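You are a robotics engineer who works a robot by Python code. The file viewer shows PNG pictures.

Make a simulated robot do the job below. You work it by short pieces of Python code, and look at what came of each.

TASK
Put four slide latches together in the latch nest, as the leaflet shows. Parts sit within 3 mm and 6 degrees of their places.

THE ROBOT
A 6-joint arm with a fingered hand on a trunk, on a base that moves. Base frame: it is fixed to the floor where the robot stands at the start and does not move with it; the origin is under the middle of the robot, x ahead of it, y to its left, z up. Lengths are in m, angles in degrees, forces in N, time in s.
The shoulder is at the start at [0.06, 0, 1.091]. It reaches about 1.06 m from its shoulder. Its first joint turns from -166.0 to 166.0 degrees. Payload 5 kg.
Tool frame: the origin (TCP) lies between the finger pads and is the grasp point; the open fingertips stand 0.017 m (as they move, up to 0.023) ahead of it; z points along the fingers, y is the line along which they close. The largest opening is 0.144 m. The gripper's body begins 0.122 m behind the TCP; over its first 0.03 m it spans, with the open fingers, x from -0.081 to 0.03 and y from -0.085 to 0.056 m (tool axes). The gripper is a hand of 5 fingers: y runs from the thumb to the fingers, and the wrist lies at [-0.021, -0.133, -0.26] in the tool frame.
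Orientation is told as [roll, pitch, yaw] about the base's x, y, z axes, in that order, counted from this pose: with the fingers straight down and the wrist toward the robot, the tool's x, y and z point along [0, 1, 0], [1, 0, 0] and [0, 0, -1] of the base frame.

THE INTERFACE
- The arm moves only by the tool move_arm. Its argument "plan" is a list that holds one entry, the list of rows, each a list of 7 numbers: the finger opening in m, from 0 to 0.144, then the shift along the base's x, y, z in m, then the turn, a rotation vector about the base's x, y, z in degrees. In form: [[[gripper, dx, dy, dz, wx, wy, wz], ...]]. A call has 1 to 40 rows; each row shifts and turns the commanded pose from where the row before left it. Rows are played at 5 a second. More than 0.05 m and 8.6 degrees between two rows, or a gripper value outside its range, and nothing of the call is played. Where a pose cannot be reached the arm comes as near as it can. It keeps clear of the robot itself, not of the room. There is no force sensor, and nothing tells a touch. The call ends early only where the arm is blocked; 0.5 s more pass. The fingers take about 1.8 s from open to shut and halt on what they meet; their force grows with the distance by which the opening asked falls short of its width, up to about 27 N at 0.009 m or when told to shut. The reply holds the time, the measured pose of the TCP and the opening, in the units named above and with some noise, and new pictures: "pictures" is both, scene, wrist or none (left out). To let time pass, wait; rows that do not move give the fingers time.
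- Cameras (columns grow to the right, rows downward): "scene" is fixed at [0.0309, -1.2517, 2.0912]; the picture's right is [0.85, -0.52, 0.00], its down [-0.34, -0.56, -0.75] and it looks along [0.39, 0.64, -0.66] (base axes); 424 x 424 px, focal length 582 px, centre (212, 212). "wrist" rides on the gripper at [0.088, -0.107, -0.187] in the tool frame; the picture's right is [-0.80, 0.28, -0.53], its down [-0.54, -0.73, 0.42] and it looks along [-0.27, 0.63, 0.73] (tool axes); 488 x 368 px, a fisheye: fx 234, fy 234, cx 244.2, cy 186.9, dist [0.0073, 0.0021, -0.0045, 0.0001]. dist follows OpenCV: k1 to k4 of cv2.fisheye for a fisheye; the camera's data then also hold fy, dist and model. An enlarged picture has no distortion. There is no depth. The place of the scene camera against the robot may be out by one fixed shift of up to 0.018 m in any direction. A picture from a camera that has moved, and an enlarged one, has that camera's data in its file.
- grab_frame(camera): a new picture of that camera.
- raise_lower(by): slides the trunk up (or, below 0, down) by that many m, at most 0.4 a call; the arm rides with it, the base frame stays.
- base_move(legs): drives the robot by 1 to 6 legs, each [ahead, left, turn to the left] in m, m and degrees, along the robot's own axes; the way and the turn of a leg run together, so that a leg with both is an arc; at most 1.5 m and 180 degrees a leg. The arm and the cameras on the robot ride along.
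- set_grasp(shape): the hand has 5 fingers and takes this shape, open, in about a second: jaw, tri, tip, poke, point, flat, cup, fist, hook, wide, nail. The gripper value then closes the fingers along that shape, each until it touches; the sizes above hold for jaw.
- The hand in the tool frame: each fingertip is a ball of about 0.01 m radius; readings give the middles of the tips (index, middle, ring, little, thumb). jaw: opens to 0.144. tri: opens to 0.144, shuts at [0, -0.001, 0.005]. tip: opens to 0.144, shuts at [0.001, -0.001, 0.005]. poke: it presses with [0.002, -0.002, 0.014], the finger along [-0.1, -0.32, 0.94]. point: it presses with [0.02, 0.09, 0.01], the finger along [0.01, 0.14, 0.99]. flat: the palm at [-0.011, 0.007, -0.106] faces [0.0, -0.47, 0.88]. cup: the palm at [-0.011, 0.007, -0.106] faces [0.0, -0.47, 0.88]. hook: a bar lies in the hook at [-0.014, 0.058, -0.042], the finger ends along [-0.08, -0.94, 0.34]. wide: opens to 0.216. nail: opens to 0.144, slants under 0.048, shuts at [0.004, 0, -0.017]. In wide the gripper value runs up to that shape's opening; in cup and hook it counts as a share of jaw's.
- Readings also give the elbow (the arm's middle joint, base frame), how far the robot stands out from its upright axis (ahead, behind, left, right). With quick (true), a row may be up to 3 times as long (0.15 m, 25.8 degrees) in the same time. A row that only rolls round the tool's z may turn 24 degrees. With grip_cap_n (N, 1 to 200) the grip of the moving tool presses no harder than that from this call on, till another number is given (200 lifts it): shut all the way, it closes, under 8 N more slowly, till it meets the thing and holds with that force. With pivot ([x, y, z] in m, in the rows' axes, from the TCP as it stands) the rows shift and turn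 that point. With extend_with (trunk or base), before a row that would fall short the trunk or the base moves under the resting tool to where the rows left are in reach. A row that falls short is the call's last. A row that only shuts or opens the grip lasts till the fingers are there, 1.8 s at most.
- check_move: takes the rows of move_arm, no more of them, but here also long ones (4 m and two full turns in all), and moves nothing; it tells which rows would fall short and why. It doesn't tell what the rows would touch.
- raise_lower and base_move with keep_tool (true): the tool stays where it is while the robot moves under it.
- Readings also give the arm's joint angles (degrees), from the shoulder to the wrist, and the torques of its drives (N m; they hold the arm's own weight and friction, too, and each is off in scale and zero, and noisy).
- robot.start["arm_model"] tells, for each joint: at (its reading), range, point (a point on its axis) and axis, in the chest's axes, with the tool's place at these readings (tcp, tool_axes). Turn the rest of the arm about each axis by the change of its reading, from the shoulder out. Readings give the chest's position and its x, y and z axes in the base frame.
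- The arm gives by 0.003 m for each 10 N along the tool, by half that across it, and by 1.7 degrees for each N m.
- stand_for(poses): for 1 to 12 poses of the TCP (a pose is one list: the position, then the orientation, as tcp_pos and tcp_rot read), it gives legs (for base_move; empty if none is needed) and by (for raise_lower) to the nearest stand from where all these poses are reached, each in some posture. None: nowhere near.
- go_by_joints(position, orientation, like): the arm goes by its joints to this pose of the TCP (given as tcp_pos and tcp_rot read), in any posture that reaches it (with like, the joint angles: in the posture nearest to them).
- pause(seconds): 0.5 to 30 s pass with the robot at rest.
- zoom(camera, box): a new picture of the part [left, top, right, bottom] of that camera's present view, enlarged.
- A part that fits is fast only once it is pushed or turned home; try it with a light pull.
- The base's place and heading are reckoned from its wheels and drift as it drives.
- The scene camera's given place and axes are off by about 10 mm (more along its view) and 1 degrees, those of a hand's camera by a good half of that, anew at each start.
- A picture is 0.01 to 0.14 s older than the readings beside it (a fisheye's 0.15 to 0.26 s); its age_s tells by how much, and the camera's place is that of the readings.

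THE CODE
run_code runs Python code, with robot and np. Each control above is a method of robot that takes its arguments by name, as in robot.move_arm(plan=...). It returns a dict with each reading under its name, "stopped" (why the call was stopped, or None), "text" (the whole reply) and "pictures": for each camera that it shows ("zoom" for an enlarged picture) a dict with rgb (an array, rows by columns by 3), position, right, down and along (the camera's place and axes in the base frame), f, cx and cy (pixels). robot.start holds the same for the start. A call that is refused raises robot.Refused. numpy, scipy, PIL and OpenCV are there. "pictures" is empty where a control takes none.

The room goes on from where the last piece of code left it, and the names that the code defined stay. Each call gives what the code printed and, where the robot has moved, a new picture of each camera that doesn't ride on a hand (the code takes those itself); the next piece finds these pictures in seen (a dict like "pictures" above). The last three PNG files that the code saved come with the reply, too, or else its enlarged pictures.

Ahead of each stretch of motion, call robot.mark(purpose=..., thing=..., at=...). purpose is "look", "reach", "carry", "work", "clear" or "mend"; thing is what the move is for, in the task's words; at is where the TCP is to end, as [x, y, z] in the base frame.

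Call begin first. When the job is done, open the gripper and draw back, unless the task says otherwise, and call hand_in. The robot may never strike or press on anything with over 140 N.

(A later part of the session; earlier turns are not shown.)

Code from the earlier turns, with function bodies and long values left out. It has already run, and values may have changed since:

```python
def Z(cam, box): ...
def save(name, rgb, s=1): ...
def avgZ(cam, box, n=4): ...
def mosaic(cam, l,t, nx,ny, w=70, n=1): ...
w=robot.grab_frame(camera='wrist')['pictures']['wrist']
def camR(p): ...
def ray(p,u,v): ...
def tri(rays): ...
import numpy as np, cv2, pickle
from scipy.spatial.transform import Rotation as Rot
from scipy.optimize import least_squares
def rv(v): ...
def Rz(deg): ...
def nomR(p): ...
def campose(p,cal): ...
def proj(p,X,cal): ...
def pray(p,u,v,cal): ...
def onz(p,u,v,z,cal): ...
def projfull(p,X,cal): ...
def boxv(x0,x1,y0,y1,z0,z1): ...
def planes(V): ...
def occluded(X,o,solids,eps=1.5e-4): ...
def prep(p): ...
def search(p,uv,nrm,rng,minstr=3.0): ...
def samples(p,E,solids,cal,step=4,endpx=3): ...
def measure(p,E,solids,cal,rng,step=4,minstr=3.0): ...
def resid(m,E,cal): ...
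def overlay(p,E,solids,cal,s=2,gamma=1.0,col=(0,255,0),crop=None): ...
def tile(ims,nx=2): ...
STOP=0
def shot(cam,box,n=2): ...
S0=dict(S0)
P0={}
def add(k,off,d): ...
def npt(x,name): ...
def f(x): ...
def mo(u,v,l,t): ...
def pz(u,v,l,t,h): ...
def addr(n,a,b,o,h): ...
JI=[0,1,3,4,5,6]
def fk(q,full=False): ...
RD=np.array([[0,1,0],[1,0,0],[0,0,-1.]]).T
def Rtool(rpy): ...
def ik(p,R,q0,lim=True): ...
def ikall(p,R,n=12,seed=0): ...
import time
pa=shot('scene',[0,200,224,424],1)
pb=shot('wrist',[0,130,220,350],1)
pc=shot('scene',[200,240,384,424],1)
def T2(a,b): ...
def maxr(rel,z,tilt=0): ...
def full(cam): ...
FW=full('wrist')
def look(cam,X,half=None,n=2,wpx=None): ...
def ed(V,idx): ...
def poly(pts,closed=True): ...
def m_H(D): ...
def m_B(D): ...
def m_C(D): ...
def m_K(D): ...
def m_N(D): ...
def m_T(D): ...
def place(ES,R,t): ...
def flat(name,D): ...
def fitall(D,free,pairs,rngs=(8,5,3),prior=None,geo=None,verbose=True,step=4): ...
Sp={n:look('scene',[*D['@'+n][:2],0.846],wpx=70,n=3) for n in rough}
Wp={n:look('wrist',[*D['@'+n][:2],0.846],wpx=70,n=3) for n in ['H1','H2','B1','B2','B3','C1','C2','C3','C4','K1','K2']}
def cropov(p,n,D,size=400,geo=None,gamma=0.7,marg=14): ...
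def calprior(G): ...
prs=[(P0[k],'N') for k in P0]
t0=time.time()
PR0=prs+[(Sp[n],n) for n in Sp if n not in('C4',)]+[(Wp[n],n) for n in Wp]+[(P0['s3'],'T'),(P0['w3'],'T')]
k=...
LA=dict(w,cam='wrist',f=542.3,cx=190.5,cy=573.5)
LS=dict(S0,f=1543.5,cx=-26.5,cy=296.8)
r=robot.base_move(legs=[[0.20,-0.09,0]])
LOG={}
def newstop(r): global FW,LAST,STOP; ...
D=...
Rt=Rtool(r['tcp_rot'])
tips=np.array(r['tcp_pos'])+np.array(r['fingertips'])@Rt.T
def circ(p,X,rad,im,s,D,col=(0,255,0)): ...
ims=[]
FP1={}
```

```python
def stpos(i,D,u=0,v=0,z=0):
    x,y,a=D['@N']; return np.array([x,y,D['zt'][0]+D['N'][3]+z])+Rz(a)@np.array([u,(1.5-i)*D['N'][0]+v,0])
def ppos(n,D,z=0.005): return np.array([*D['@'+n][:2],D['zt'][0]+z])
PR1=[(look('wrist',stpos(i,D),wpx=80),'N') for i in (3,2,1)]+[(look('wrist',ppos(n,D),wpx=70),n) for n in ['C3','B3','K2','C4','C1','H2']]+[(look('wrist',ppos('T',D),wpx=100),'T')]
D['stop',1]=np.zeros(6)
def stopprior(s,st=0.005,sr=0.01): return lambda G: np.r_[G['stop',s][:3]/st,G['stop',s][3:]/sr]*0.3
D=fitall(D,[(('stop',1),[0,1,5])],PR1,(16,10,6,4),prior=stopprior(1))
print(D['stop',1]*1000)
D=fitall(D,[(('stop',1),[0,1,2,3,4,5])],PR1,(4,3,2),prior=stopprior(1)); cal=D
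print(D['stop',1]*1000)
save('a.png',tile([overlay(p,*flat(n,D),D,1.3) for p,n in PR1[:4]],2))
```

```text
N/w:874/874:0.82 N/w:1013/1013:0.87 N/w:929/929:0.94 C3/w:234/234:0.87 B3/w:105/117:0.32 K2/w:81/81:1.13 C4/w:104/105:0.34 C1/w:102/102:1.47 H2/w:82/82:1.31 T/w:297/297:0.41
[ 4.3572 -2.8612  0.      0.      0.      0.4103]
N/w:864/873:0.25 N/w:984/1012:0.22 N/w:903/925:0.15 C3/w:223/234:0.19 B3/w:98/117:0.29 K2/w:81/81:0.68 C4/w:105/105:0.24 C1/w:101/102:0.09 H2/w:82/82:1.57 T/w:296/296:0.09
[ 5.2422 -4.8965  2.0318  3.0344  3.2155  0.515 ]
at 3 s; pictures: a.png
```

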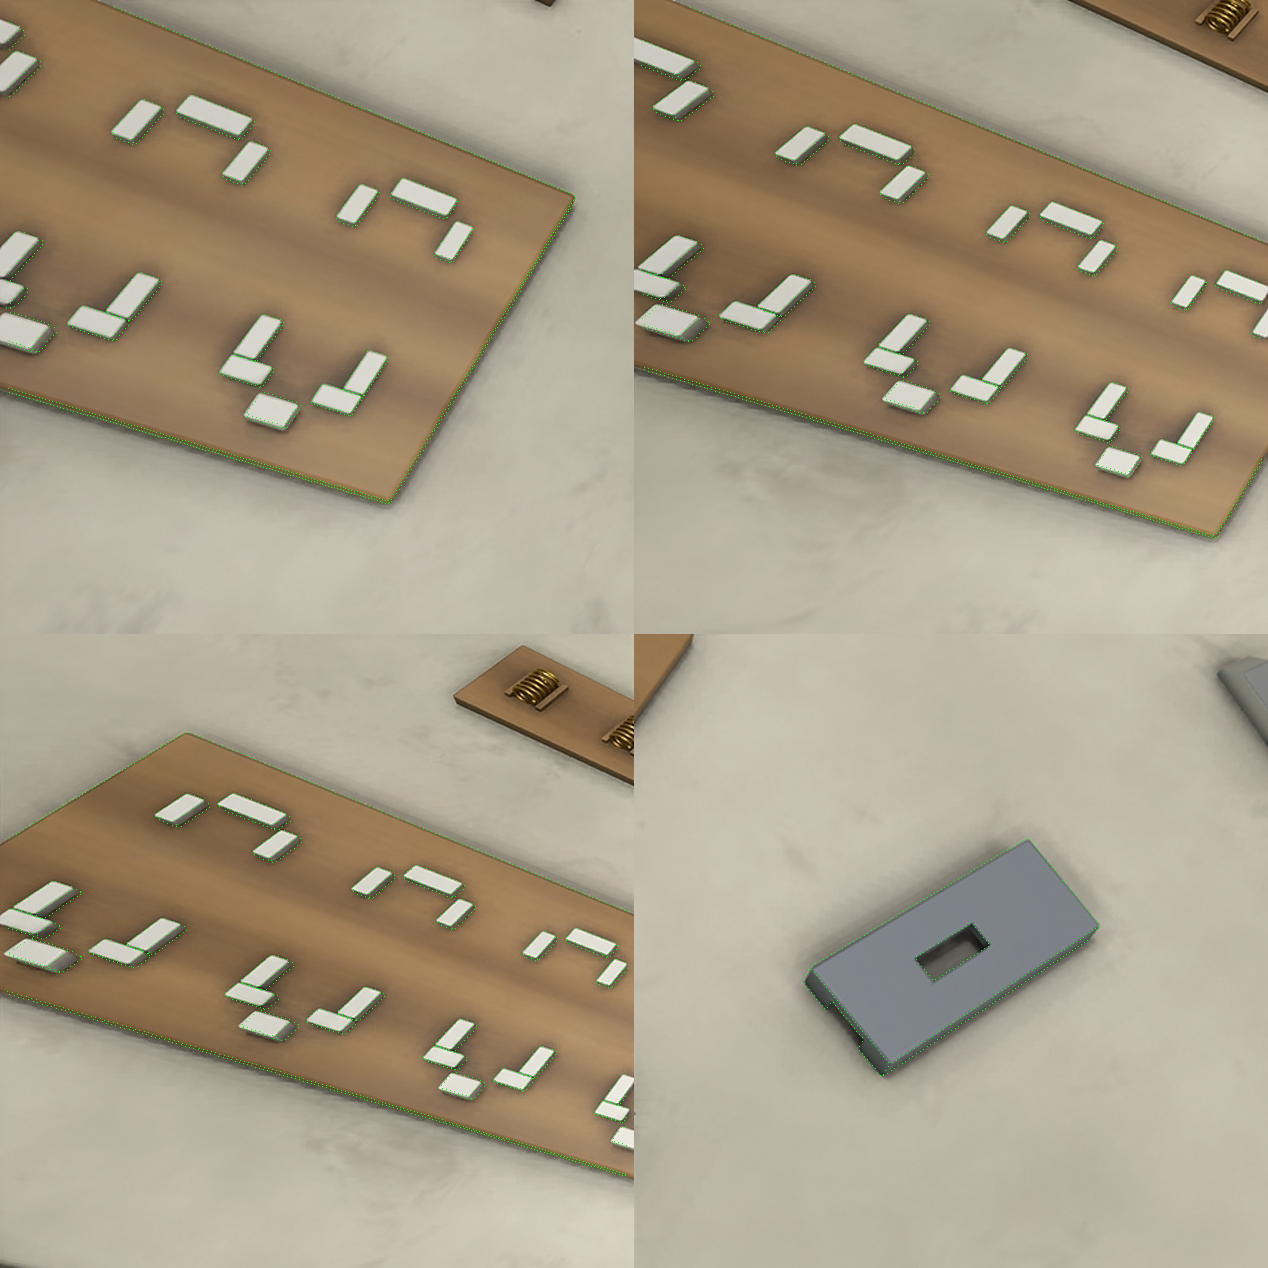

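```python
lib3=r'''
def PV(p,yaw,op,roll=0,pitch=0): return np.array([p[0],p[1],p[2],roll,pitch,yaw,op],float)
def bez(C,n=200):
    from scipy.special import comb
    C=np.array(C,float); k=len(C)-1; t=np.linspace(0,1,n)[:,None]
    return sum(comb(k,i)*t**i*(1-t)**(k-i)*C[i] for i in range(k+1))
def rounded(C,rad=0.03):
    """polyline through the pose vectors with rounded corners"""
    C=[np.array(c,float) for c in C]; out=[C[0]]
    L=lambda a,b:max(np.linalg.norm(a[:3]-b[:3]),np.abs(a[3:6]-b[3:6]).max()*0.003,1e-9)
    for i in range(1,len(C)-1):
        a=C[i]+(C[i-1]-C[i])*min(0.5,rad/L(C[i-1],C[i])); b=C[i]+(C[i+1]-C[i])*min(0.5,rad/L(C[i+1],C[i]))
        out+=list(np.linspace(out[-1],a,40)[1:])+list(bez([a,C[i],b],40)[1:])
    out+=list(np.linspace(out[-1],C[-1],40)[1:])
    return np.array(out)
def timed(P,v=0.042,w=7.8,v0=0.008,v1=0.005,acc=0.012,og=0.02):
    """pick row poses along dense path P: v m/row at most, starting at v0, ending at v1"""
    ds=np.maximum.reduce([np.linalg.norm(np.diff(P[:,:3],axis=0),axis=1),np.linalg.norm(np.diff(P[:,3:6],axis=0),axis=1)*v/w,np.abs(np.diff(P[:,6]))*min(v,0.02)/og,np.full(len(P)-1,1e-9)])
    s=np.r_[0,np.cumsum(ds)]; ss=np.linspace(0,s[-1],600); m=(ss[1:]+ss[:-1])/2
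    vel=np.minimum(v,np.minimum(np.sqrt((v0*.5)**2+2*acc*m),np.sqrt((v1*.5)**2+2*acc*0.6*(s[-1]-m))))
    t=np.r_[0,np.cumsum(np.diff(ss)/vel)]; n=max(1,int(np.ceil(t[-1])))
    sk=np.interp(np.arange(1,n+1)*t[-1]/n,t,ss)
    return np.array([np.interp(sk,s,P[:,j]) for j in range(7)]).T
def torows(start,poses):
    rows=[];a=start
    for b in poses:
        wv=np.degrees(Rot.from_matrix(Rtool(b[3:6])@Rtool(a[3:6]).T).as_rotvec())
        rows.append([float(np.clip(b[6],0,0.144)),*map(float,b[:3]-a[:3]),*map(float,wv)]); a=b
    return rows
def curq(): return np.array(LAST['joint angles'])[JI]
def sim(poses,q=None,show=True):
    q=curq() if q is None else q; Q=[q];err=0
    for b in poses:
        q,e=ik(b[:3],Rtool(b[3:6]),q); Q.append(q); err=max(err,e)
    Q=np.array(Q)
    if show: print('rows',len(poses),'ikerr %.1f'%err,'max step',np.round(np.abs(np.diff(Q,axis=0)).max(0)),'end q',np.round(Q[-1]),'min',np.round(Q.min(0)),'max',np.round(Q.max(0)))
    return Q,err
def play(poses,**kw):
    global CMD,LAST
    poses=np.atleast_2d(poses)
    for i in range(0,len(poses),40):
        ch=poses[i:i+40]; r=robot.move_arm(plan=[torows(CMD,ch)],**kw); CMD=ch[-1].copy(); LAST=r
        if r['stopped']: print('STOPPED',r['text']); break
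    print('t',r['time_s'],'tcp-cmd mm',np.round((np.array(r['tcp_pos'])-CMD[:3])*1000,1),'rot',np.round((np.array(r['tcp_rot'])-CMD[3:6]+180)%360-180,1),'open',r['opening'],'tips',r['fingertips'][0],r['fingertips'][4])
    return r
def chk(poses):
    r=robot.check_move(plan=[torows(CMD,np.atleast_2d(poses)[:40])]); print(r['text'][:400]); return r
'''
open('lib3.py','w').write(lib3); exec(lib3)
CH=np.array([0.1985,-0.0895,1.091])
CMD=PV([0.5953,-0.3124,1.1343],0,0.14)
# re-base the model on the present wheel frame
sh=np.array([-0.0048,0.0038,0])
for k in list(D):
    if isinstance(k,str) and k[0]=='@': D[k]=D[k]+sh*[1,1,0]
D['scene'][:3]+=nomR(S0).T@sh; D['stop',0]=np.r_[sh,0,0,0]; D['stop',1][:3]+=sh; cal=D
h=D['@H3']; tgt=PV([h[0],h[1],D['zt'][0]+0.07],h[2]+90,0.048)
mid=tgt.copy(); mid[2]+=0.08
P=timed(bez([CMD,mid,tgt]))
sim(P); c=chk(P)
```

```text
rows 13 ikerr 0.0 max step [ 1.  7.  7.  3.  4. 10.] end q [  54.   41.   78.    5.   96. -154.] min [  50.  -21.   78.    5.   68. -154.] max [ 55.  41. 122.  18.  97. -81.]
every row is in reach
fingertips at the last pose, as now bent (base frame): [[0.726, -0.412, 0.905], [0.695, -0.488, 0.978], [0.713, -0.504, 0.99], [0.725, -0.514, 0.998], [0.644, -0.549, 0.908]]
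at 3 s; pictures: scene
```

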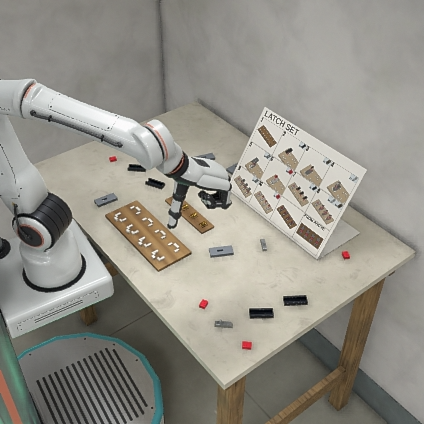

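```python
robot.mark(purpose='reach',thing='first latch housing',at=[h[0],h[1],0.858])
r=play(P); newstop(r); print(r['joint angles'])
save('a.png',FW['rgb'],2)
def tipsw(r): return np.array(r['tcp_pos'])+np.array(r['fingertips'])@Rtool(r['tcp_rot']).T
tips=tipsw(r)
ims=[];FP2={}
for cam in ('wrist','scene'):
    p=look(cam,np.array(r['tcp_pos'])-[0,0,0.025],wpx=120 if cam=='wrist' else 70,n=3); FP2[cam]=p
    s=900/p['rgb'].shape[0]; im=overlay(p,*flat('H3',D),D,s,0.55)
    for i in (0,4): circ(p,tips[i],0.01,im,s,D)
    ims.append(im)
save('b.png',tile(ims,2))
```

```text
t 6.3 tcp-cmd mm [ 0.4  1.1 -1.1] rot [ 0.   0.  -0.6] open 0.0477 tips [0.0006, 0.0357, 0.006] [-0.0003, -0.0363, 0.0044]
stop 2 tcp [0.6868, -0.4765, 0.9104] [0.0, 0.0, 58.9] open 0.0477 cam in tool [  86.1609 -108.2664 -188.3   ]
[53.4, 40.0, 0.0, 79.0, 5.9, 94.9, -153.5]
at 6 s; pictures: scene, a.png, b.png
```

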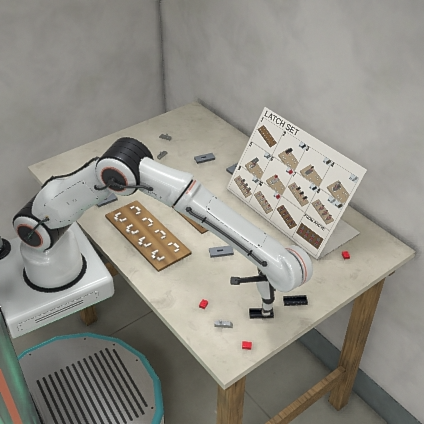

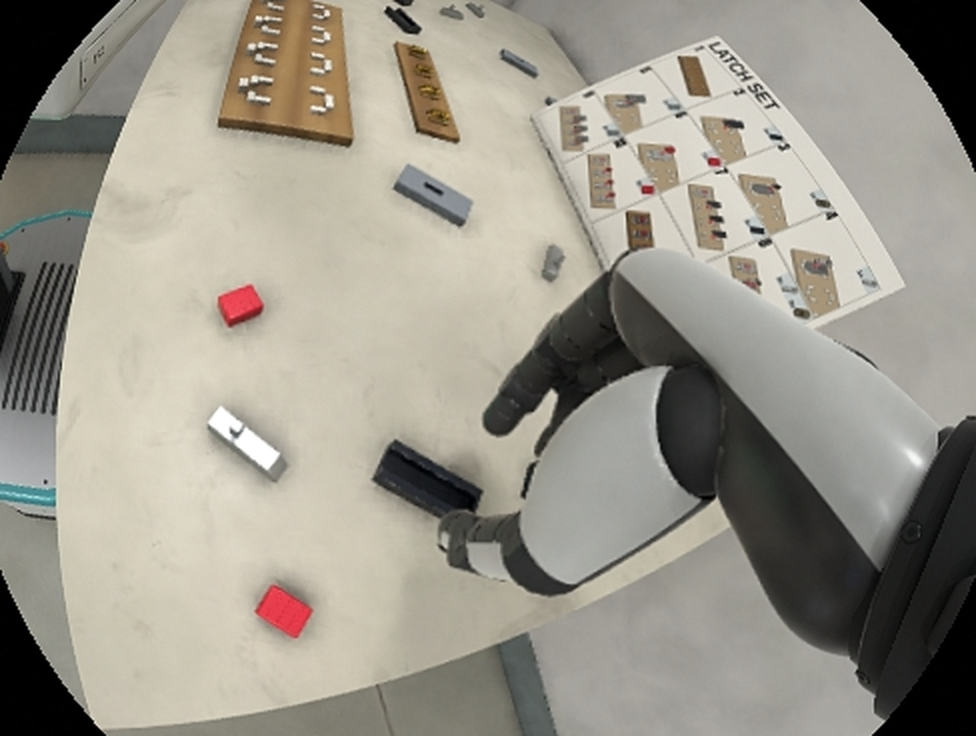

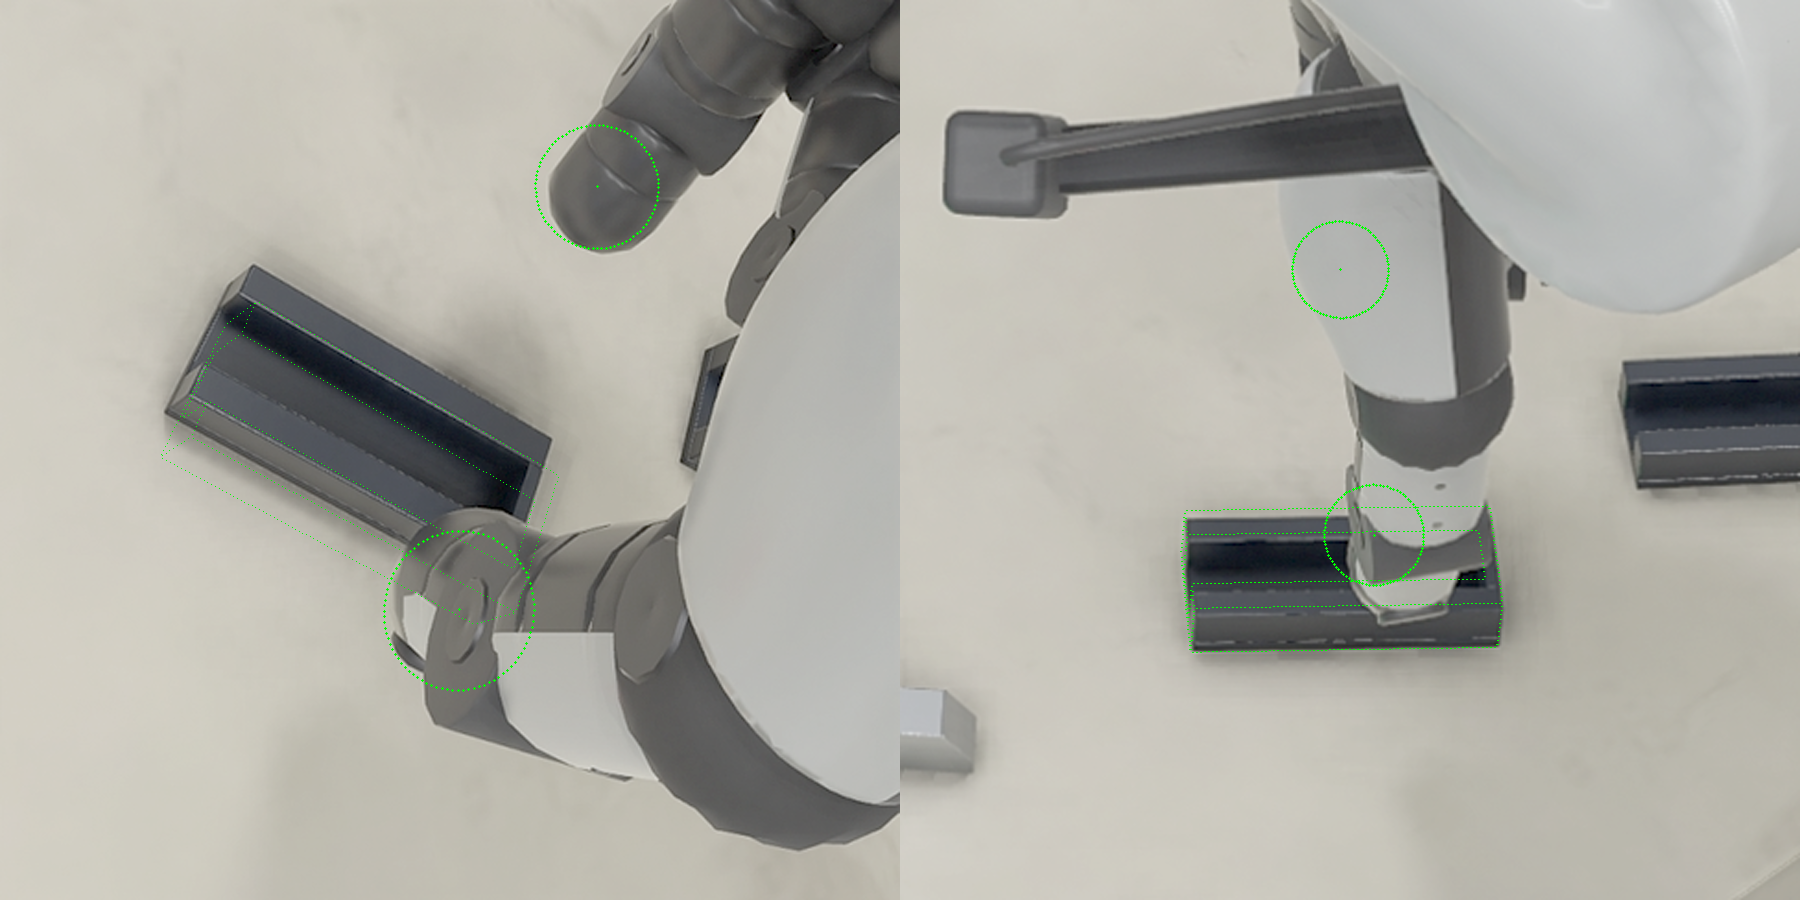

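```python
for s in LOG:
    Rt=Rtool(LOG[s]['r']['tcp_rot']); Rc=Rt.T@LOG[s]['cam'][1]
    if s==0: Rc0=Rc
    print(s,np.degrees(Rot.from_matrix(Rc@Rc0.T).as_rotvec()))
print([ (full('wrist')['position'], full('wrist')['age_s']) for i in range(2)])
D['H']=np.array([0.0645,0.026,0.0122,0.013,0.002,0.003])
for n in ['H1','H2','H3','H4']: D=fitall(D,['@'+n],[(Sp[n],n)],(5,3),verbose=False)
cal=D
PR2=[(look('wrist',ppos(n,D),wpx=80),n) for n in ['H3','C3','B3','K2','K3','B4']]+[(look('wrist',ppos('T',D),wpx=80),'T'),(look('wrist',stpos(2,D),wpx=90),'N')]
D['stop',2]=np.zeros(6)
D=fitall(D,[(('stop',2),[0,1,2])],PR2,(36,24,12,6),prior=stopprior(2))
print(D['stop',2]*1000)
D=fitall(D,[('stop',2)],PR2,(6,4,3),prior=stopprior(2)); cal=D
print(D['stop',2]*1000)
save('a.png',tile([cropov(p,n,D,480) for p,n in PR2],4))
```

```text
0 [0. 0. 0.]
1 [0.1089 0.0656 0.0597]
2 [ 0.0764  0.0806 -0.1238]
[(array([ 0.5571, -0.5247,  1.0987]), 0.198), (array([ 0.5571, -0.5247,  1.0987]), 0.198)]
H3/w:416/454:0.57 C3/w:245/245:0.53 B3/w:92/101:0.54 K2/w:120/120:0.84 K3/w:128/128:2.71 B4/w:219/227:1.07 T/w:251/252:0.10 N/w:934/934:0.44
[-0.0369 -7.1102 -2.2878  0.      0.      0.    ]
H3/w:406/454:0.44 C3/w:245/245:0.36 B3/w:84/101:0.58 K2/w:120/120:0.33 K3/w:117/128:0.62 B4/w:215/226:0.77 T/w:251/252:0.09 N/w:931/933:0.33
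[-0.5925 -6.9627 -2.0363 -0.7546 -1.4332 -0.3764]
at 6 s; pictures: a.png
```

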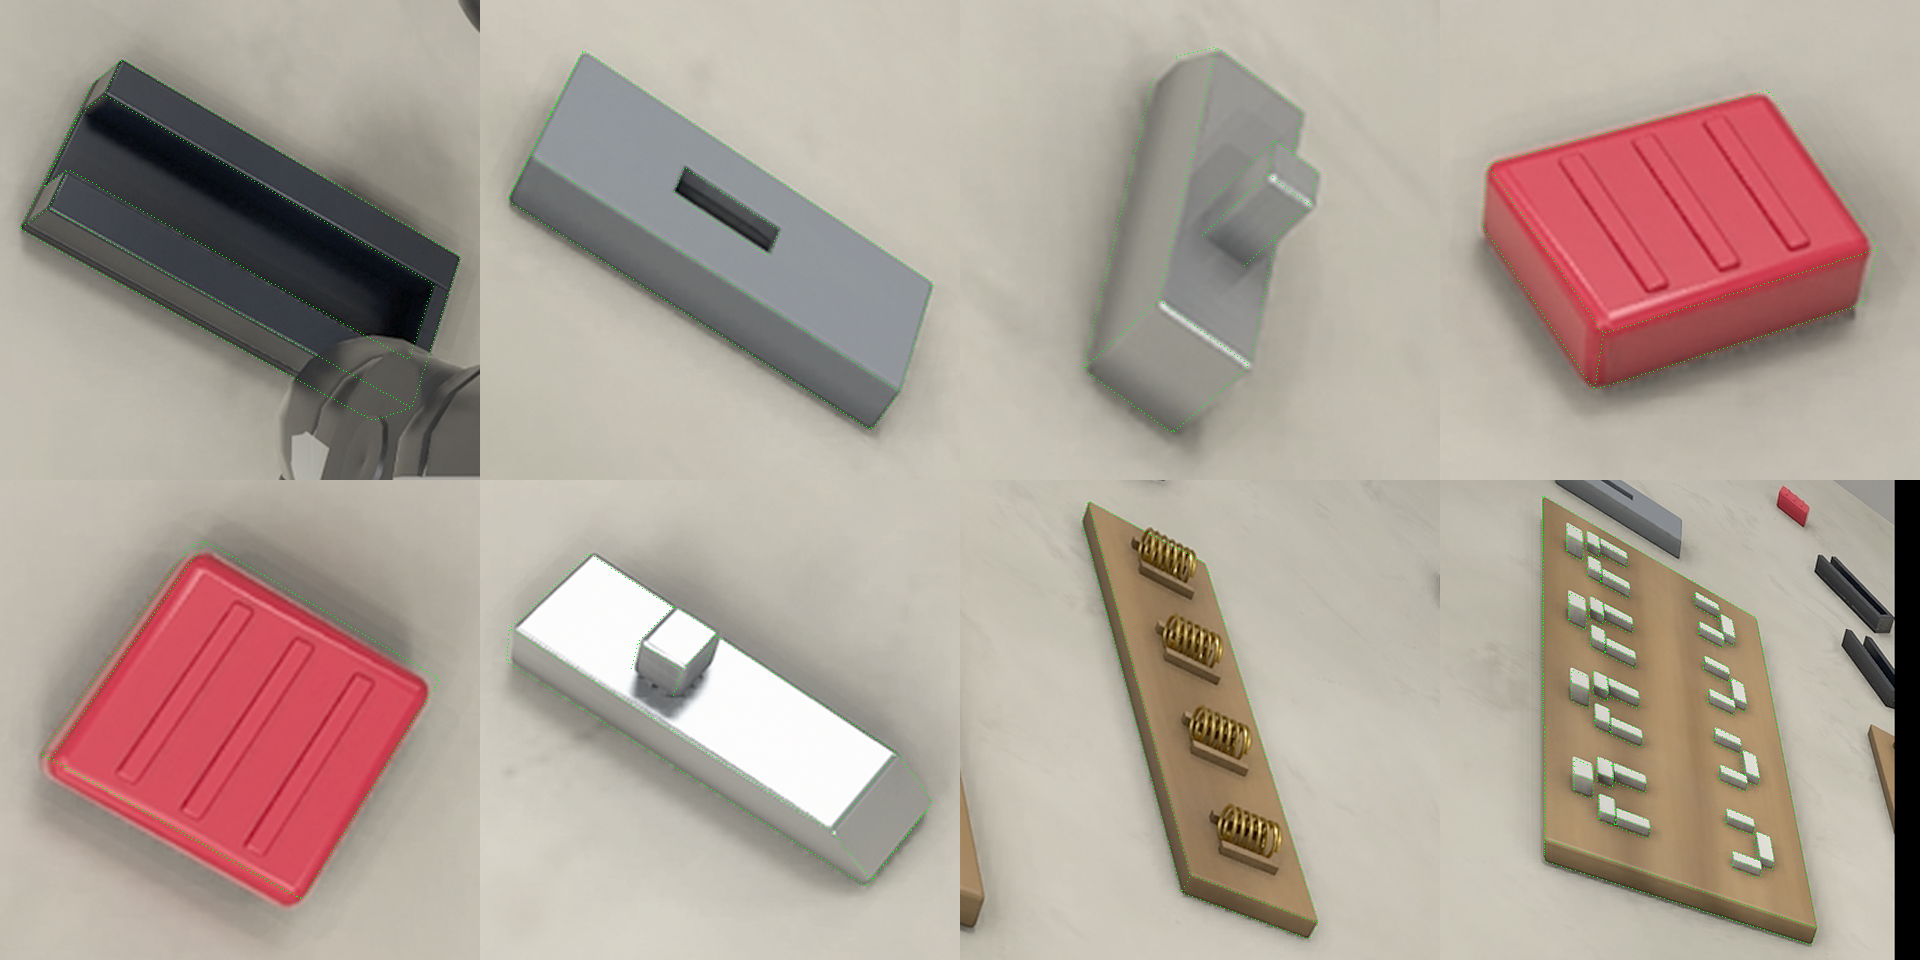

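```python
t0=time.time()
# fix the gauge: scale so that the pitch is 70 mm, about the nest
def similarity(D,s,R,t):
    G={k:np.array(v) for k,v in D.items()}; a=np.degrees(np.arctan2(R[1,0],R[0,0]))
    for k in G:
        if k in('H','B','C','K','N','Nb','T'): G[k]=G[k]*s
        elif isinstance(k,str) and k[0]=='@': G[k]=np.r_[(s*R@np.r_[G[k][:2],D['zt'][0]]+t)[:2],G[k][2]+a]
    G['zt']=np.array([s*D['zt'][0]+t[2]])
    Rs,ts=campose(S0,D); Rn=nomR(S0); G['scene']=np.r_[Rn.T@(s*R@ts+t-S0['position']),Rot.from_matrix(Rn.T@R@Rs).as_rotvec()]
    for k in D:
        if isinstance(k,tuple) and k[0]=='stop':
            p=STP[k[1]]; Rc,tc=campose(p,D); G[k]=np.zeros(6); R0,t0=campose(p,G)
            G[k]=np.r_[s*R@tc+t-t0,Rot.from_matrix(R@Rc@R0.T).as_rotvec()]
    return G
STP={0:P0['w1'],1:PR1[0][0],2:PR2[0][0]}
s=0.070/D['N'][0]; c=stpos(1.5,D); D=similarity(D,s,np.eye(3),c-s*c)
ALL=PR0+PR1+PR2
D=fitall(D,['scene',('stop',0),('stop',1),('stop',2),('N',[1,2,3,4,5]),'Nb','H','B','C','K','T','@T']+['@'+n for n in Sp],ALL,(4,2.5),step=8)
cal=D
print(time.time()-t0)
for k in D: print(k,D[k]*(1000 if k in ('H','B','C','K','N','Nb','T') or isinstance(k,tuple) else 1))
```

```text
N/w:325/325:0.10 N/w:429/430:0.14 N/w:135/135:0.08 N/s:354/380:0.24 N/s:403/425:0.21 N/s:91/94:0.09 H1/s:68/70:0.16 H2/s:63/71:0.18 H3/s:102/103:0.22 H4/s:99/99:0.25 B1/s:30/31:0.14 B2/s:28/29:0.13 B3/s:29/34:0.32 B4/s:46/46:0.30 C1/s:60/60:0.09 C2/s:59/68:0.16 C3/s:75/75:0.14 K1/s:18/18:0.29 K2/s:24/24:0.37 K3/s:30/30:0.19 K4/s:21/21:0.22 H1/w:71/71:0.20 H2/w:88/88:0.16 B1/w:12/12:0.29 B2/w:18/18:0.22 B3/w:39/44:0.23 C1/w:45/45:0.10 C2/w:69/70:0.07 C3/w:81/82:0.42 C4/w:41/41:0.15 K1/w:8/8:0.20 K2/w:32/32:0.32 T/s:139/140:0.11 T/w:175/175:0.06 N/w:417/417:0.16 N/w:491/492:0.17 N/w:456/463:0.18 C3/w:112/117:0.30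 B3/w:49/55:0.24 K2/w:41/41:0.44 C4/w:52/52:0.09 C1/w:53/53:0.10 H2/w:40/40:0.08 T/w:146/146:0.05 H3/w:199/224:0.16 C3/w:117/117:0.19 B3/w:39/49:0.35 K2/w:57/57:0.16 K3/w:63/63:0.90 B4/w:101/107:0.38 T/w:124/125:0.06 N/w:509/518:0.27
36.28166460990906
scene [-0.0008 -0.      0.0236 -0.001   0.0137  0.0014]
wrist [ 0.0015 -0.0007  0.0007 -0.0054 -0.0023 -0.0013]
zt [0.8416]
H [63.7876 25.5236 11.7114 13.1826 -0.0019  2.8394]
B [47.4339 11.3244 12.1341  7.0469  4.7097  8.9132  5.3177 22.2921]
C [ 69.822   31.8546  10.2011 -12.3806   6.0714   8.0341  13.3334   7.0711]
K [23.4162 17.158   9.8887]
N [ 70.     118.9854 298.9676  10.9343   5.0007   9.0352]
Nb [ 18.6779  32.2666  13.6338  19.8666  32.5686  39.7746   9.8353 -38.9254 -32.8783   7.6457  19.8466 -48.9383 -41.4517   5.8326]
T [ 49.7292 199.6997   7.0363]
@N [ 0.5668 -0.0369  6.0242]
@T [ 0.7258 -0.0202  6.0602]
@H1 [  0.6912   0.2784 -37.45  ]
@H2 [  0.7038   0.1679 -58.5275]
@H3 [  0.6849  -0.4719 -30.5431]
@H4 [  0.7896  -0.4847 -28.3713]
@B1 [  0.8665   0.396  -59.1471]
@B2 [   0.8042    0.3024 -155.7204]
@B3 [   0.8438   -0.2611 -116.2559]
@B4 [  0.5794  -0.4503 144.2977]
@C1 [  0.9232   0.2056 -10.5592]
@C2 [0.5267 0.1768 1.6393]
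@C3 [  0.7195  -0.2199 -21.9123]
@K1 [  0.6413   0.3709 -11.4691]
@K2 [ 0.5701 -0.3639 32.2508]
@K3 [  0.5936  -0.5359 -36.4801]
@K4 [   1.025    -0.426  -111.7061]
@C4 [  0.9881   0.0986 188.5961]
('stop', 1) [ 2.4255  1.5181 -3.6914  2.5157  5.3972  0.5699]
('stop', 0) [-0.4755  5.5657 -5.4512 -0.97    1.6339 -0.461 ]
('stop', 2) [-0.0535 -0.3692 -5.4628 -0.3303 -0.3851  0.1846]
at 6 s; pictures: none, as the robot has not moved
```

```python
# tool pose implied by the model: camera pose from the fit, mount X (tool<-camera)
Rx0=np.mean([Rtool(LOG[s]['r']['tcp_rot']).T@campose(STP[s],D)[0] for s in (0,1,2)],0); u_,_,v_=np.linalg.svd(Rx0); Rx0=u_@v_
for s in (0,1,2):
    Rc,tc=campose(STP[s],D); Rt=Rtool(LOG[s]['r']['tcp_rot'])
    print(s,Rt.T@(tc-LOG[s]['r']['tcp_pos'])*1000,np.degrees(Rot.from_matrix(Rc@Rx0.T@Rt.T).as_rotvec()))
FP2['i']=look('wrist',tipsw(LAST)[0],wpx=60,n=3);FP2['t']=look('wrist',tipsw(LAST)[4],wpx=60,n=3);FP2['st']=look('scene',tipsw(LAST)[4],wpx=30,n=3)
ims=[]
for p in (FP1['wrist',0],FP1['wrist',4],FP1['scene',4],FP2['i'],FP2['t'],FP2['st']):
    ims.append(overlay(p,None,[],D,640/p['rgb'].shape[0],0.6))
save('a.png',tile(ims,3))
```

```text
0 [  93.1572 -105.8442 -182.9896] [-0.1241 -0.1041 -0.0535]
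1 [  90.308  -102.3027 -183.8095] [ 0.1408  0.2205 -0.0541]
2 [  84.9912 -107.1759 -183.4387] [ 0.0914 -0.0742  0.1074]
at 6 s; pictures: a.png
```

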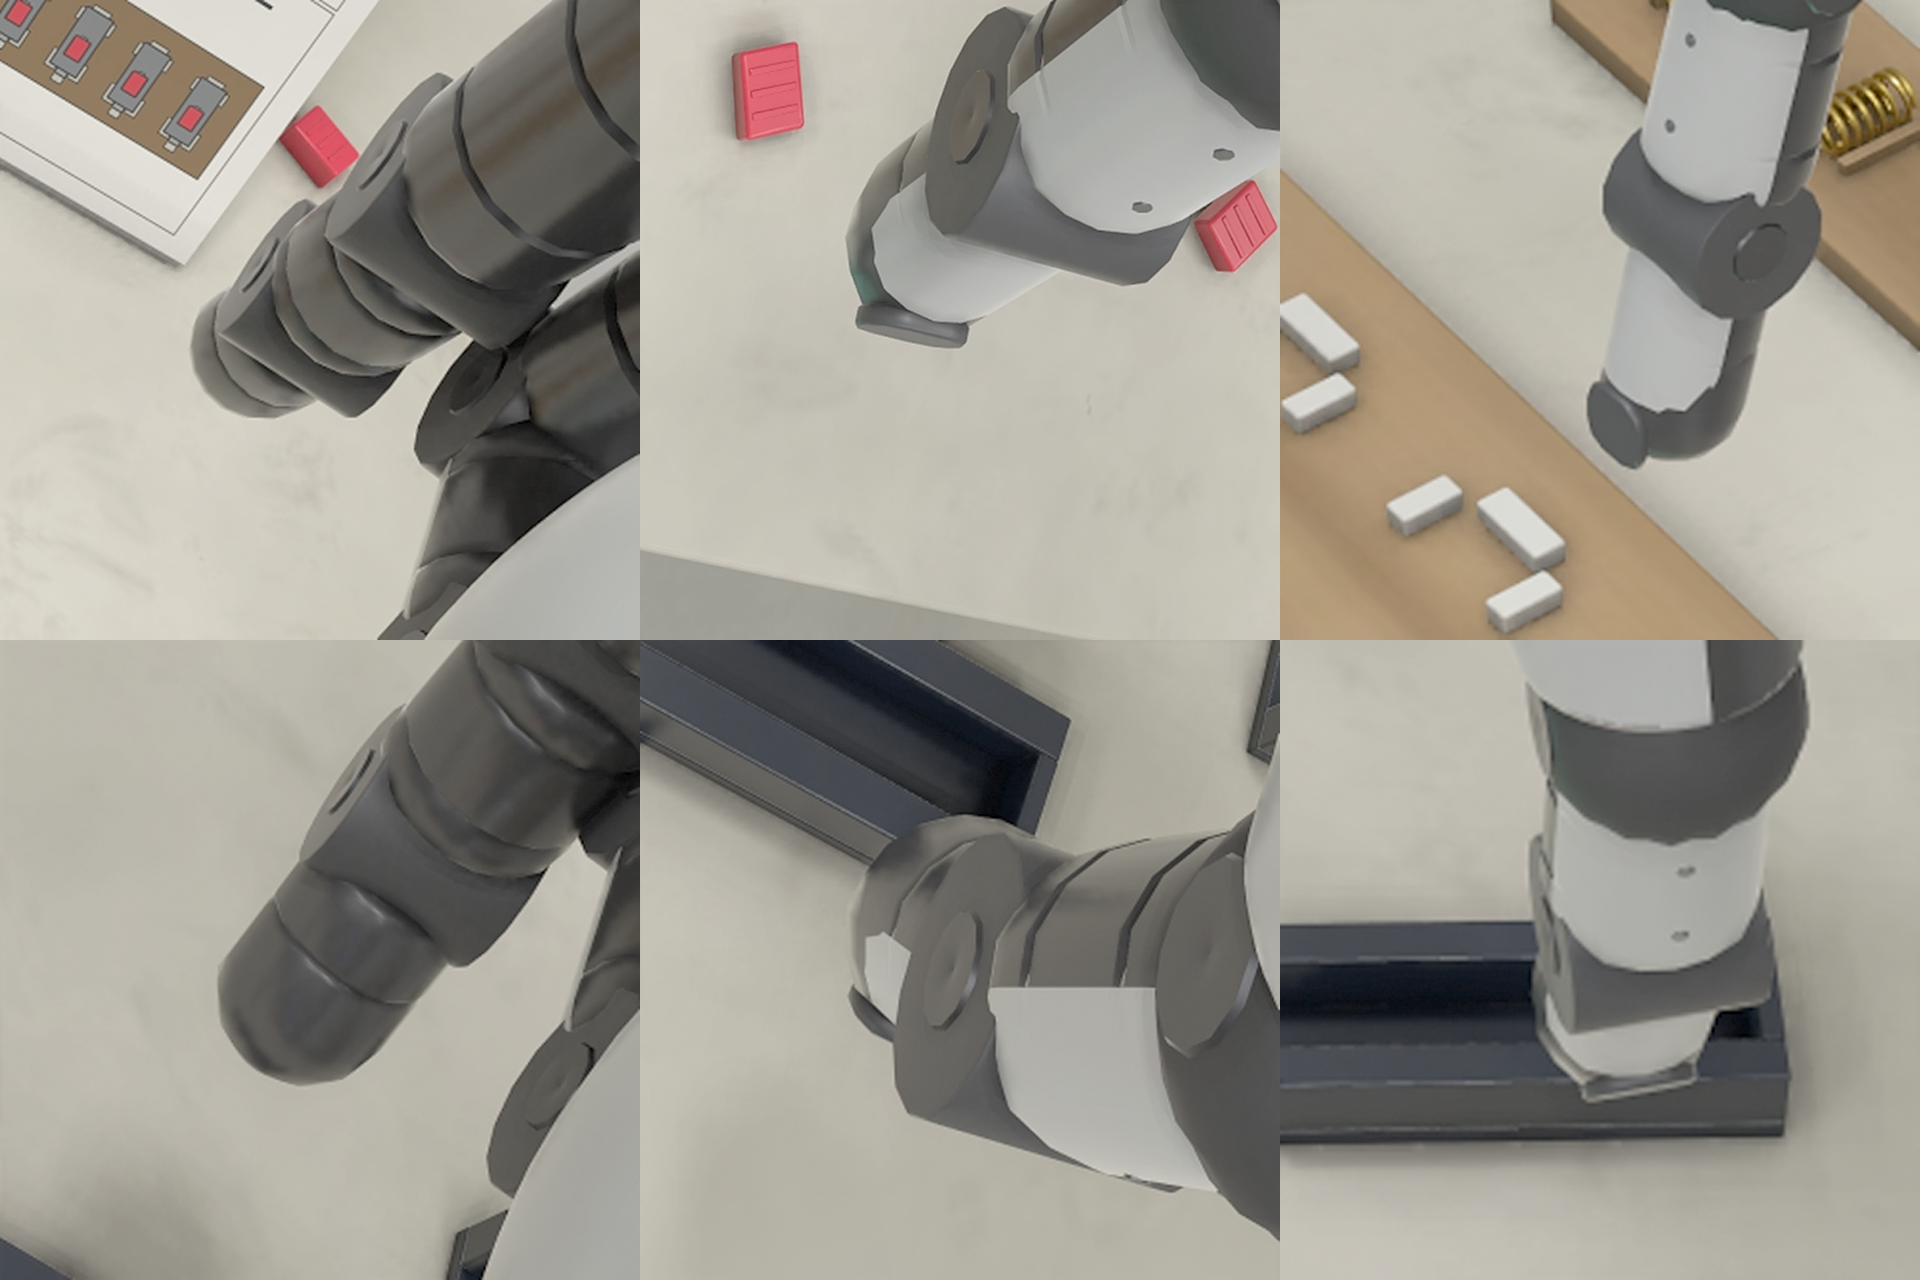

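```python
sil=[(FP1['wrist',0],1,0,(0,0),[(197,320),(191,345),(195,372),(208,395),(228,410),(252,417),(280,415)]),
(FP1['wrist',4],1,4,(640,0),[(852,210),(846,240),(849,268),(858,293)]),
(FP1['scene',4],1,4,(1280,0),[(1660,459),(1680,460),(1700,456),(1720,446),(1735,428),(1742,405)]),
(FP2['i'],2,0,(0,640),[(224,963),(218,990),(222,1020),(240,1052),(268,1075),(300,1084),(330,1080),(355,1066)]),
(FP2['t'],2,4,(640,640),[(853,975),(850,935),(853,900),(872,866),(900,836),(935,819),(968,814),(1005,821)]),
(FP2['st'],2,4,(1280,640),[(1538,1025),(1548,1052),(1712,1030)])]
def silres(x,use=range(6)):
    out=[]
    for j in use:
        p,s,i,o,pts=sil[j]
        Rc,tc=campose(STP[s],D); Rt=Rc@Rx0.T; tt=tc-Rt@x[:3]
        X=tt+Rt@np.array(LOG[s]['r']['fingertips'][i]); k=p['rgb'].shape[0]/640
        out.append([np.linalg.norm(np.cross(X-oo,dd))-x[3 if i==0 else 4] for oo,dd in [pray(p,(u-o[0])*k,(v-o[1])*k,D) for u,v in pts]])
    return out
for use in (range(6),[0,1,3,4]):
    so=least_squares(lambda x:np.concatenate(silres(x,use))*1000,[0.088,-0.107,-0.187,0.009,0.01])
    print(so.x*1000); print([np.round(np.array(a)*1000,1) for a in silres(so.x)])
```

```text
[  87.5197 -108.29   -189.3539   10.3711   11.8034]
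[array([-0.8, -0.5, -0.2,  0.1,  0. , -0.1, -0.3]), array([ 0. , -0. , -0.3, -0.6]), array([ 1. ,  0.7,  0.5,  0.2, -0.5, -1.6]), array([-0.7, -0.2,  0.2,  0.5,  0.8,  0.8,  0.4, -0.1]), array([-0.5, -0.3,  0.3,  0.3,  0.6,  0.7,  0.7,  0.5]), array([-0.2,  0.1, -1.5])]
[  88.6267 -109.4315 -191.3373   10.2192   12.2204]
[array([-0.3, -0.2, -0.2, -0.1, -0.3, -0.5, -0.7]), array([-0. ,  0.1,  0. , -0.1]), array([-0.6, -1.2, -1.9, -2.4, -3.3, -4.1]), array([-0.3,  0.1,  0.4,  0.6,  0.8,  0.7,  0.3, -0.3]), array([-0.4, -0.3,  0.2,  0.1,  0.3,  0.2,  0.1, -0.1]), array([ 0.2,  0.3, -2.8])]
at 6 s; pictures: none, as the robot has not moved
```

```python
TX=np.array([0.0875,-0.1083,-0.1894]); RX=Rx0.copy()
def toolpose(p,D):
    Rc,tc=campose(p,D); Rt=Rc@RX.T; return Rt,tc-Rt@TX
def rpy(Rt): return Rot.from_matrix(Rt@RD.T).as_euler('xyz',degrees=True)
# make the given camera data match this mount, then shift the model so that stop 2 needs no correction
Rt2=Rtool(LOG[2]['r']['tcp_rot']); Rn=nomR(STP[2])
old={s:campose(STP[s],D) for s in STP}
D['wrist'][:3]=Rn.T@Rt2@(TX-np.array([0.088,-0.107,-0.187]))
for s in STP:
    D['stop',s]=np.zeros(6); R0,t0_=campose(STP[s],D); D['stop',s]=np.r_[old[s][1]-t0_,Rot.from_matrix(old[s][0]@R0.T).as_rotvec()]
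D=similarity(D,1,np.eye(3),-D['stop',2][:3]); D['H'][4]=0.002; cal=D
print(D['zt'],[D['stop',s]*1000 for s in STP])
Rt,tt=toolpose(STP[2],D); print(tt,rpy(Rt),CMD, D['@H3'])
h=D['@H3']
def offset(p,D):
    Rt,tt=toolpose(p,D); o=np.r_[tt-CMD[:3],(rpy(Rt)-CMD[3:6]+180)%360-180,0]; return o
off=offset(STP[2],D); print(off*[1000,1000,1000,1,1,1,1])
g=PV([h[0],h[1],D['zt'][0]+0.0170],h[2]+90,0.040)-off*[1,1,1,0,0,1,0]
m=g.copy(); m[2]+=0.03
P=timed(bez([CMD,m,g]),v=0.02,v1=0.002,acc=0.006); print(P[:,2])
r=play(P); print(r['joint torques']); newstop(r)
```

```text
[0.8489] [array([ 0.4518,  3.3346,  0.0151, -0.97  ,  1.6339, -0.461 ]), array([ 3.348 , -0.7217,  1.7699,  2.5157,  5.3972,  0.5699]), array([ 0.    ,  0.    ,  0.    , -0.3303, -0.3851,  0.1846])]
[ 0.6879 -0.478   0.9119] [-0.0164 -0.1165 59.0075] [ 0.6864 -0.4776  0.9115  0.      0.     59.5177  0.048 ] [  0.6831  -0.4736 -30.5431]
[ 1.5104 -0.3953  0.4658 -0.0164 -0.1165 -0.5102  0.    ]
[0.9055 0.8942 0.8823 0.8736 0.8679 0.8654]
t 7.7 tcp-cmd mm [-0.9 -0.7  2.7] rot [ 0.  -0.1 -0.5] open 0.0428 tips [0.001, 0.0297, 0.0048] [0.0003, -0.0315, 0.0042]
[0.14, -30.06, -0.35, -11.98, 1.52, 1.41, -0.16]
stop 3 tcp [0.6807, -0.4739, 0.8681] [0.0, -0.1, 59.5] open 0.0428 cam in tool [  86.3835 -105.2209 -187.2839]
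at 8 s; pictures: scene
```

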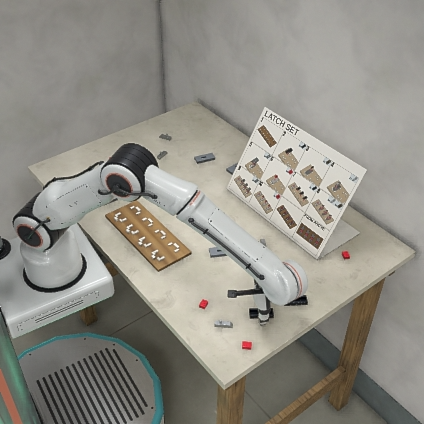

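```python
print(LOG[2]['r']['joint torques'],LOG[2]['r']['joint angles']);print(LOG[3]['r']['joint torques'],LOG[3]['r']['joint angles'], LOG[3]['r']['chest position'],LOG[2]['r']['chest position'])
def register(names,rngs=(12,6,3),wpx=80,verbose=True,sig=(0.002,0.004)):
    global D,cal
    prs=[]
    for n in names:
        if isinstance(n,tuple): prs.append((look('wrist',stpos(n[1],D),wpx=wpx),'N'))
        else: prs.append((look('wrist',ppos(n,D),wpx=wpx),n))
    D['stop',STOP]=np.zeros(6); STP[STOP]=prs[0][0]
    D=fitall(D,[(('stop',STOP),[0,1,2])],prs,rngs[:1],prior=stopprior(STOP,*sig),verbose=False)
    D=fitall(D,[('stop',STOP)],prs,rngs[1:],prior=stopprior(STOP,*sig),verbose=verbose); cal=D
    LOG[STOP]['prs']=prs; LOG[STOP]['cmd']=CMD.copy()
    o=offset(STP[STOP],D); print('stopcorr',np.round(D['stop',STOP]*1000,1),'true-cmd',np.round(o[:6]*[1000,1000,1000,1,1,1],2))
    return prs,o
prs,off=register(['H3','C3','K2','K3','B4','T',('N',2)],(20,8,4,3))
Rt,tt=toolpose(STP[STOP],D); print(tt-[0,0,D['zt'][0]], Rt.T@(ppos('H3',D,0)-tt))
tips=tt+np.array(LAST['fingertips'])@Rt.T
ims=[]
for cam in ('wrist','scene'):
    p=look(cam,tt-[0,0,0.008],wpx=100 if cam=='wrist' else 40,n=3)
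    s=900/p['rgb'].shape[0]; im=overlay(p,*flat('H3',D),D,s,0.55)
    circ(p,tips[0],0.0103,im,s,D);circ(p,tips[4],0.0118,im,s,D)
    ims.append(im)
save('b.png',tile(ims,2))
```

```text
[1.17, -32.14, -0.04, -13.69, 1.95, 1.87, -0.12] [53.4, 40.0, 0.0, 79.0, 5.9, 94.9, -153.5]
[0.14, -30.06, -0.35, -11.98, 1.52, 1.41, -0.16] [53.6, 42.7, 0.0, 81.3, 8.2, 90.2, -154.7] [0.1994, -0.0903, 1.09] [0.1995, -0.0904, 1.0899]
H3/w:450/532:0.22 C3/w:247/247:0.19 K2/w:133/134:0.37 K3/w:157/158:0.74 B4/w:261/283:0.58 T/w:263/265:0.12 N/w:992/992:0.31
stopcorr [-1.5 -0.5  2.2 -1.9  0.7  0.7] true-cmd [-0.18 -0.33  5.15  0.05 -0.15 -0.5 ]
[ 0.6814 -0.4735  0.0217] [-0.0015  0.0007  0.0217]
at 8 s; pictures: b.png
```

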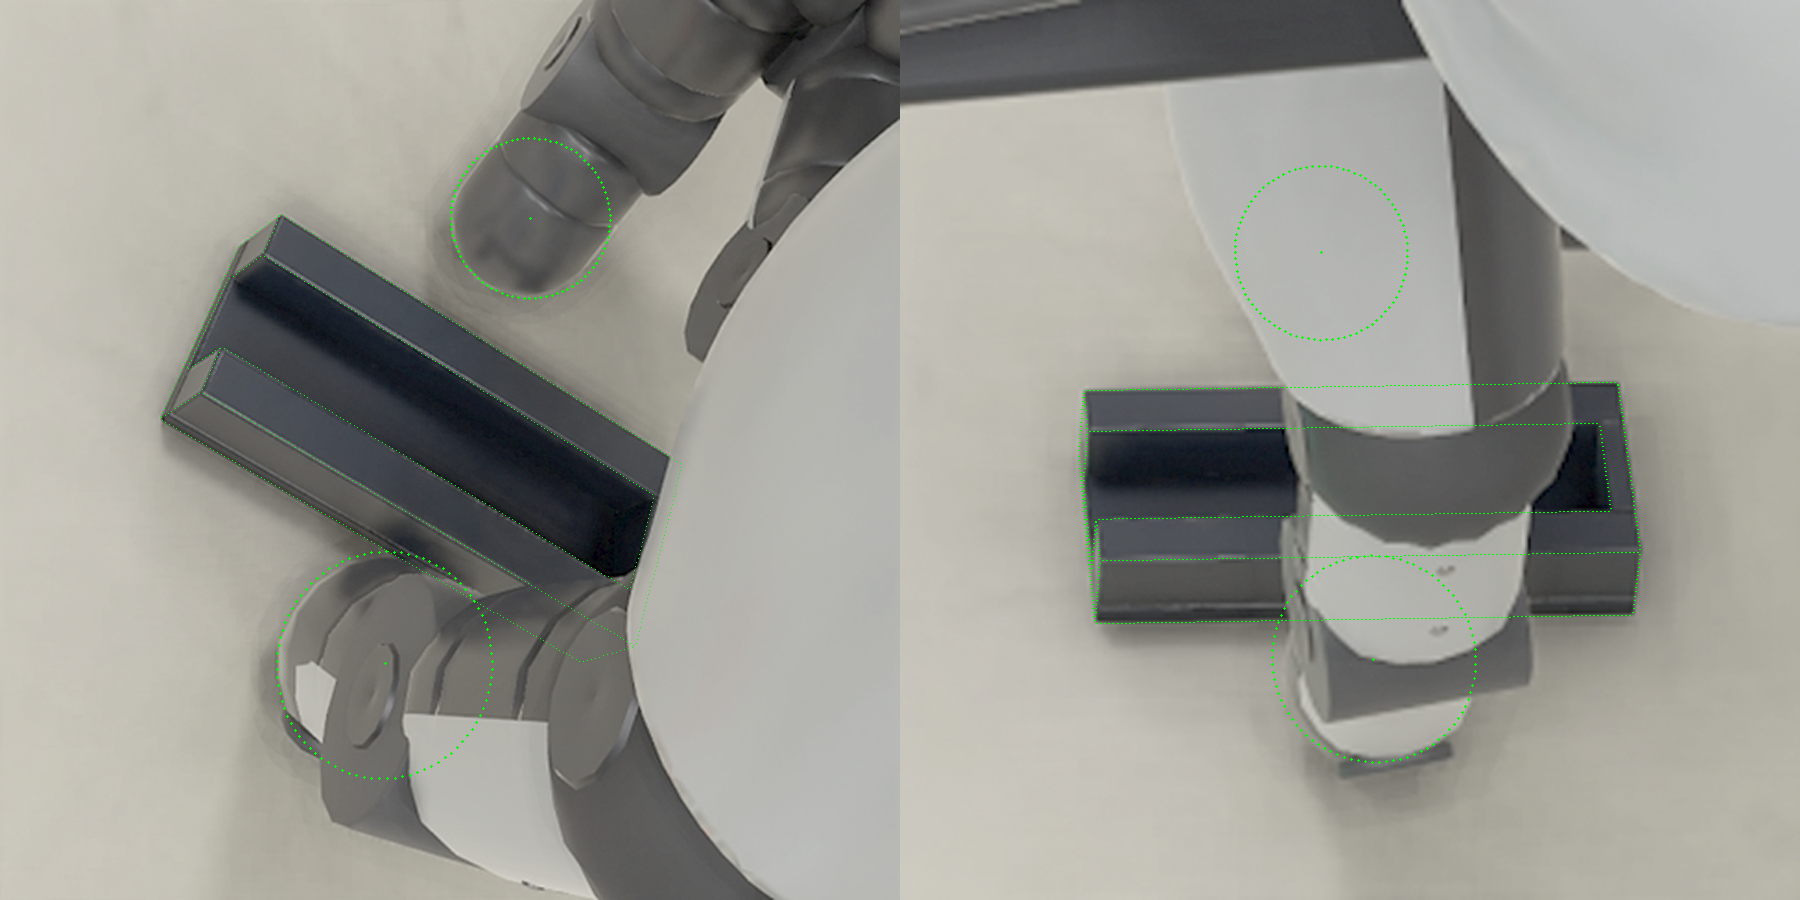

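```python
tw=look('wrist',tips[4],wpx=44,n=6); ts=look('scene',tips[4],wpx=18,n=8); iw=look('wrist',tips[0],wpx=44,n=6)
ims=[overlay(p,None,[],D,900/p['rgb'].shape[0],0.6) for p in (tw,ts)]
save('a.png',tile(ims,2))
r=robot.pause(seconds=0.5); print(r['text'])
print(full('wrist')['position'],FW['position'])
```

```text
time_s: 8.2
tcp_pos: [0.6809, -0.4741, 0.8676]
tcp_rot: [-0.1, 0.0, 59.5]
opening: 0.0394
shape: tip
fingertips: [[0.0003, 0.0265, 0.0046], [-0.0114, -0.0055, -0.0719], [-0.0351, -0.0103, -0.0823], [-0.0519, -0.0104, -0.0914], [-0.0002, -0.0272, 0.0033]]
joint angles: [53.5, 42.6, 0.0, 81.4, 8.3, 90.0, -154.7]
joint torques: [0.35, -30.42, -0.17, -12.11, 1.61, 1.73, -0.08]
elbow: [0.4179, -0.3047, 1.3226]
trunk travel left (down, up): [-0.5, 0.09]
robot x, y, heading: [0.1999, -0.0933, -0.3]
stands out: [0.577, 0.319, 0.319, 0.572]
chest position: [0.1995, -0.0904, 1.0898]
chest axes: [[1.0, -0.0034, -0.0007], [0.0034, 1.0, 0.001], [0.0007, -0.001, 1.0]]
[ 0.5528 -0.5208  1.0548] [ 0.5527 -0.521   1.0552]
at 8 s; pictures: scene, a.png
```

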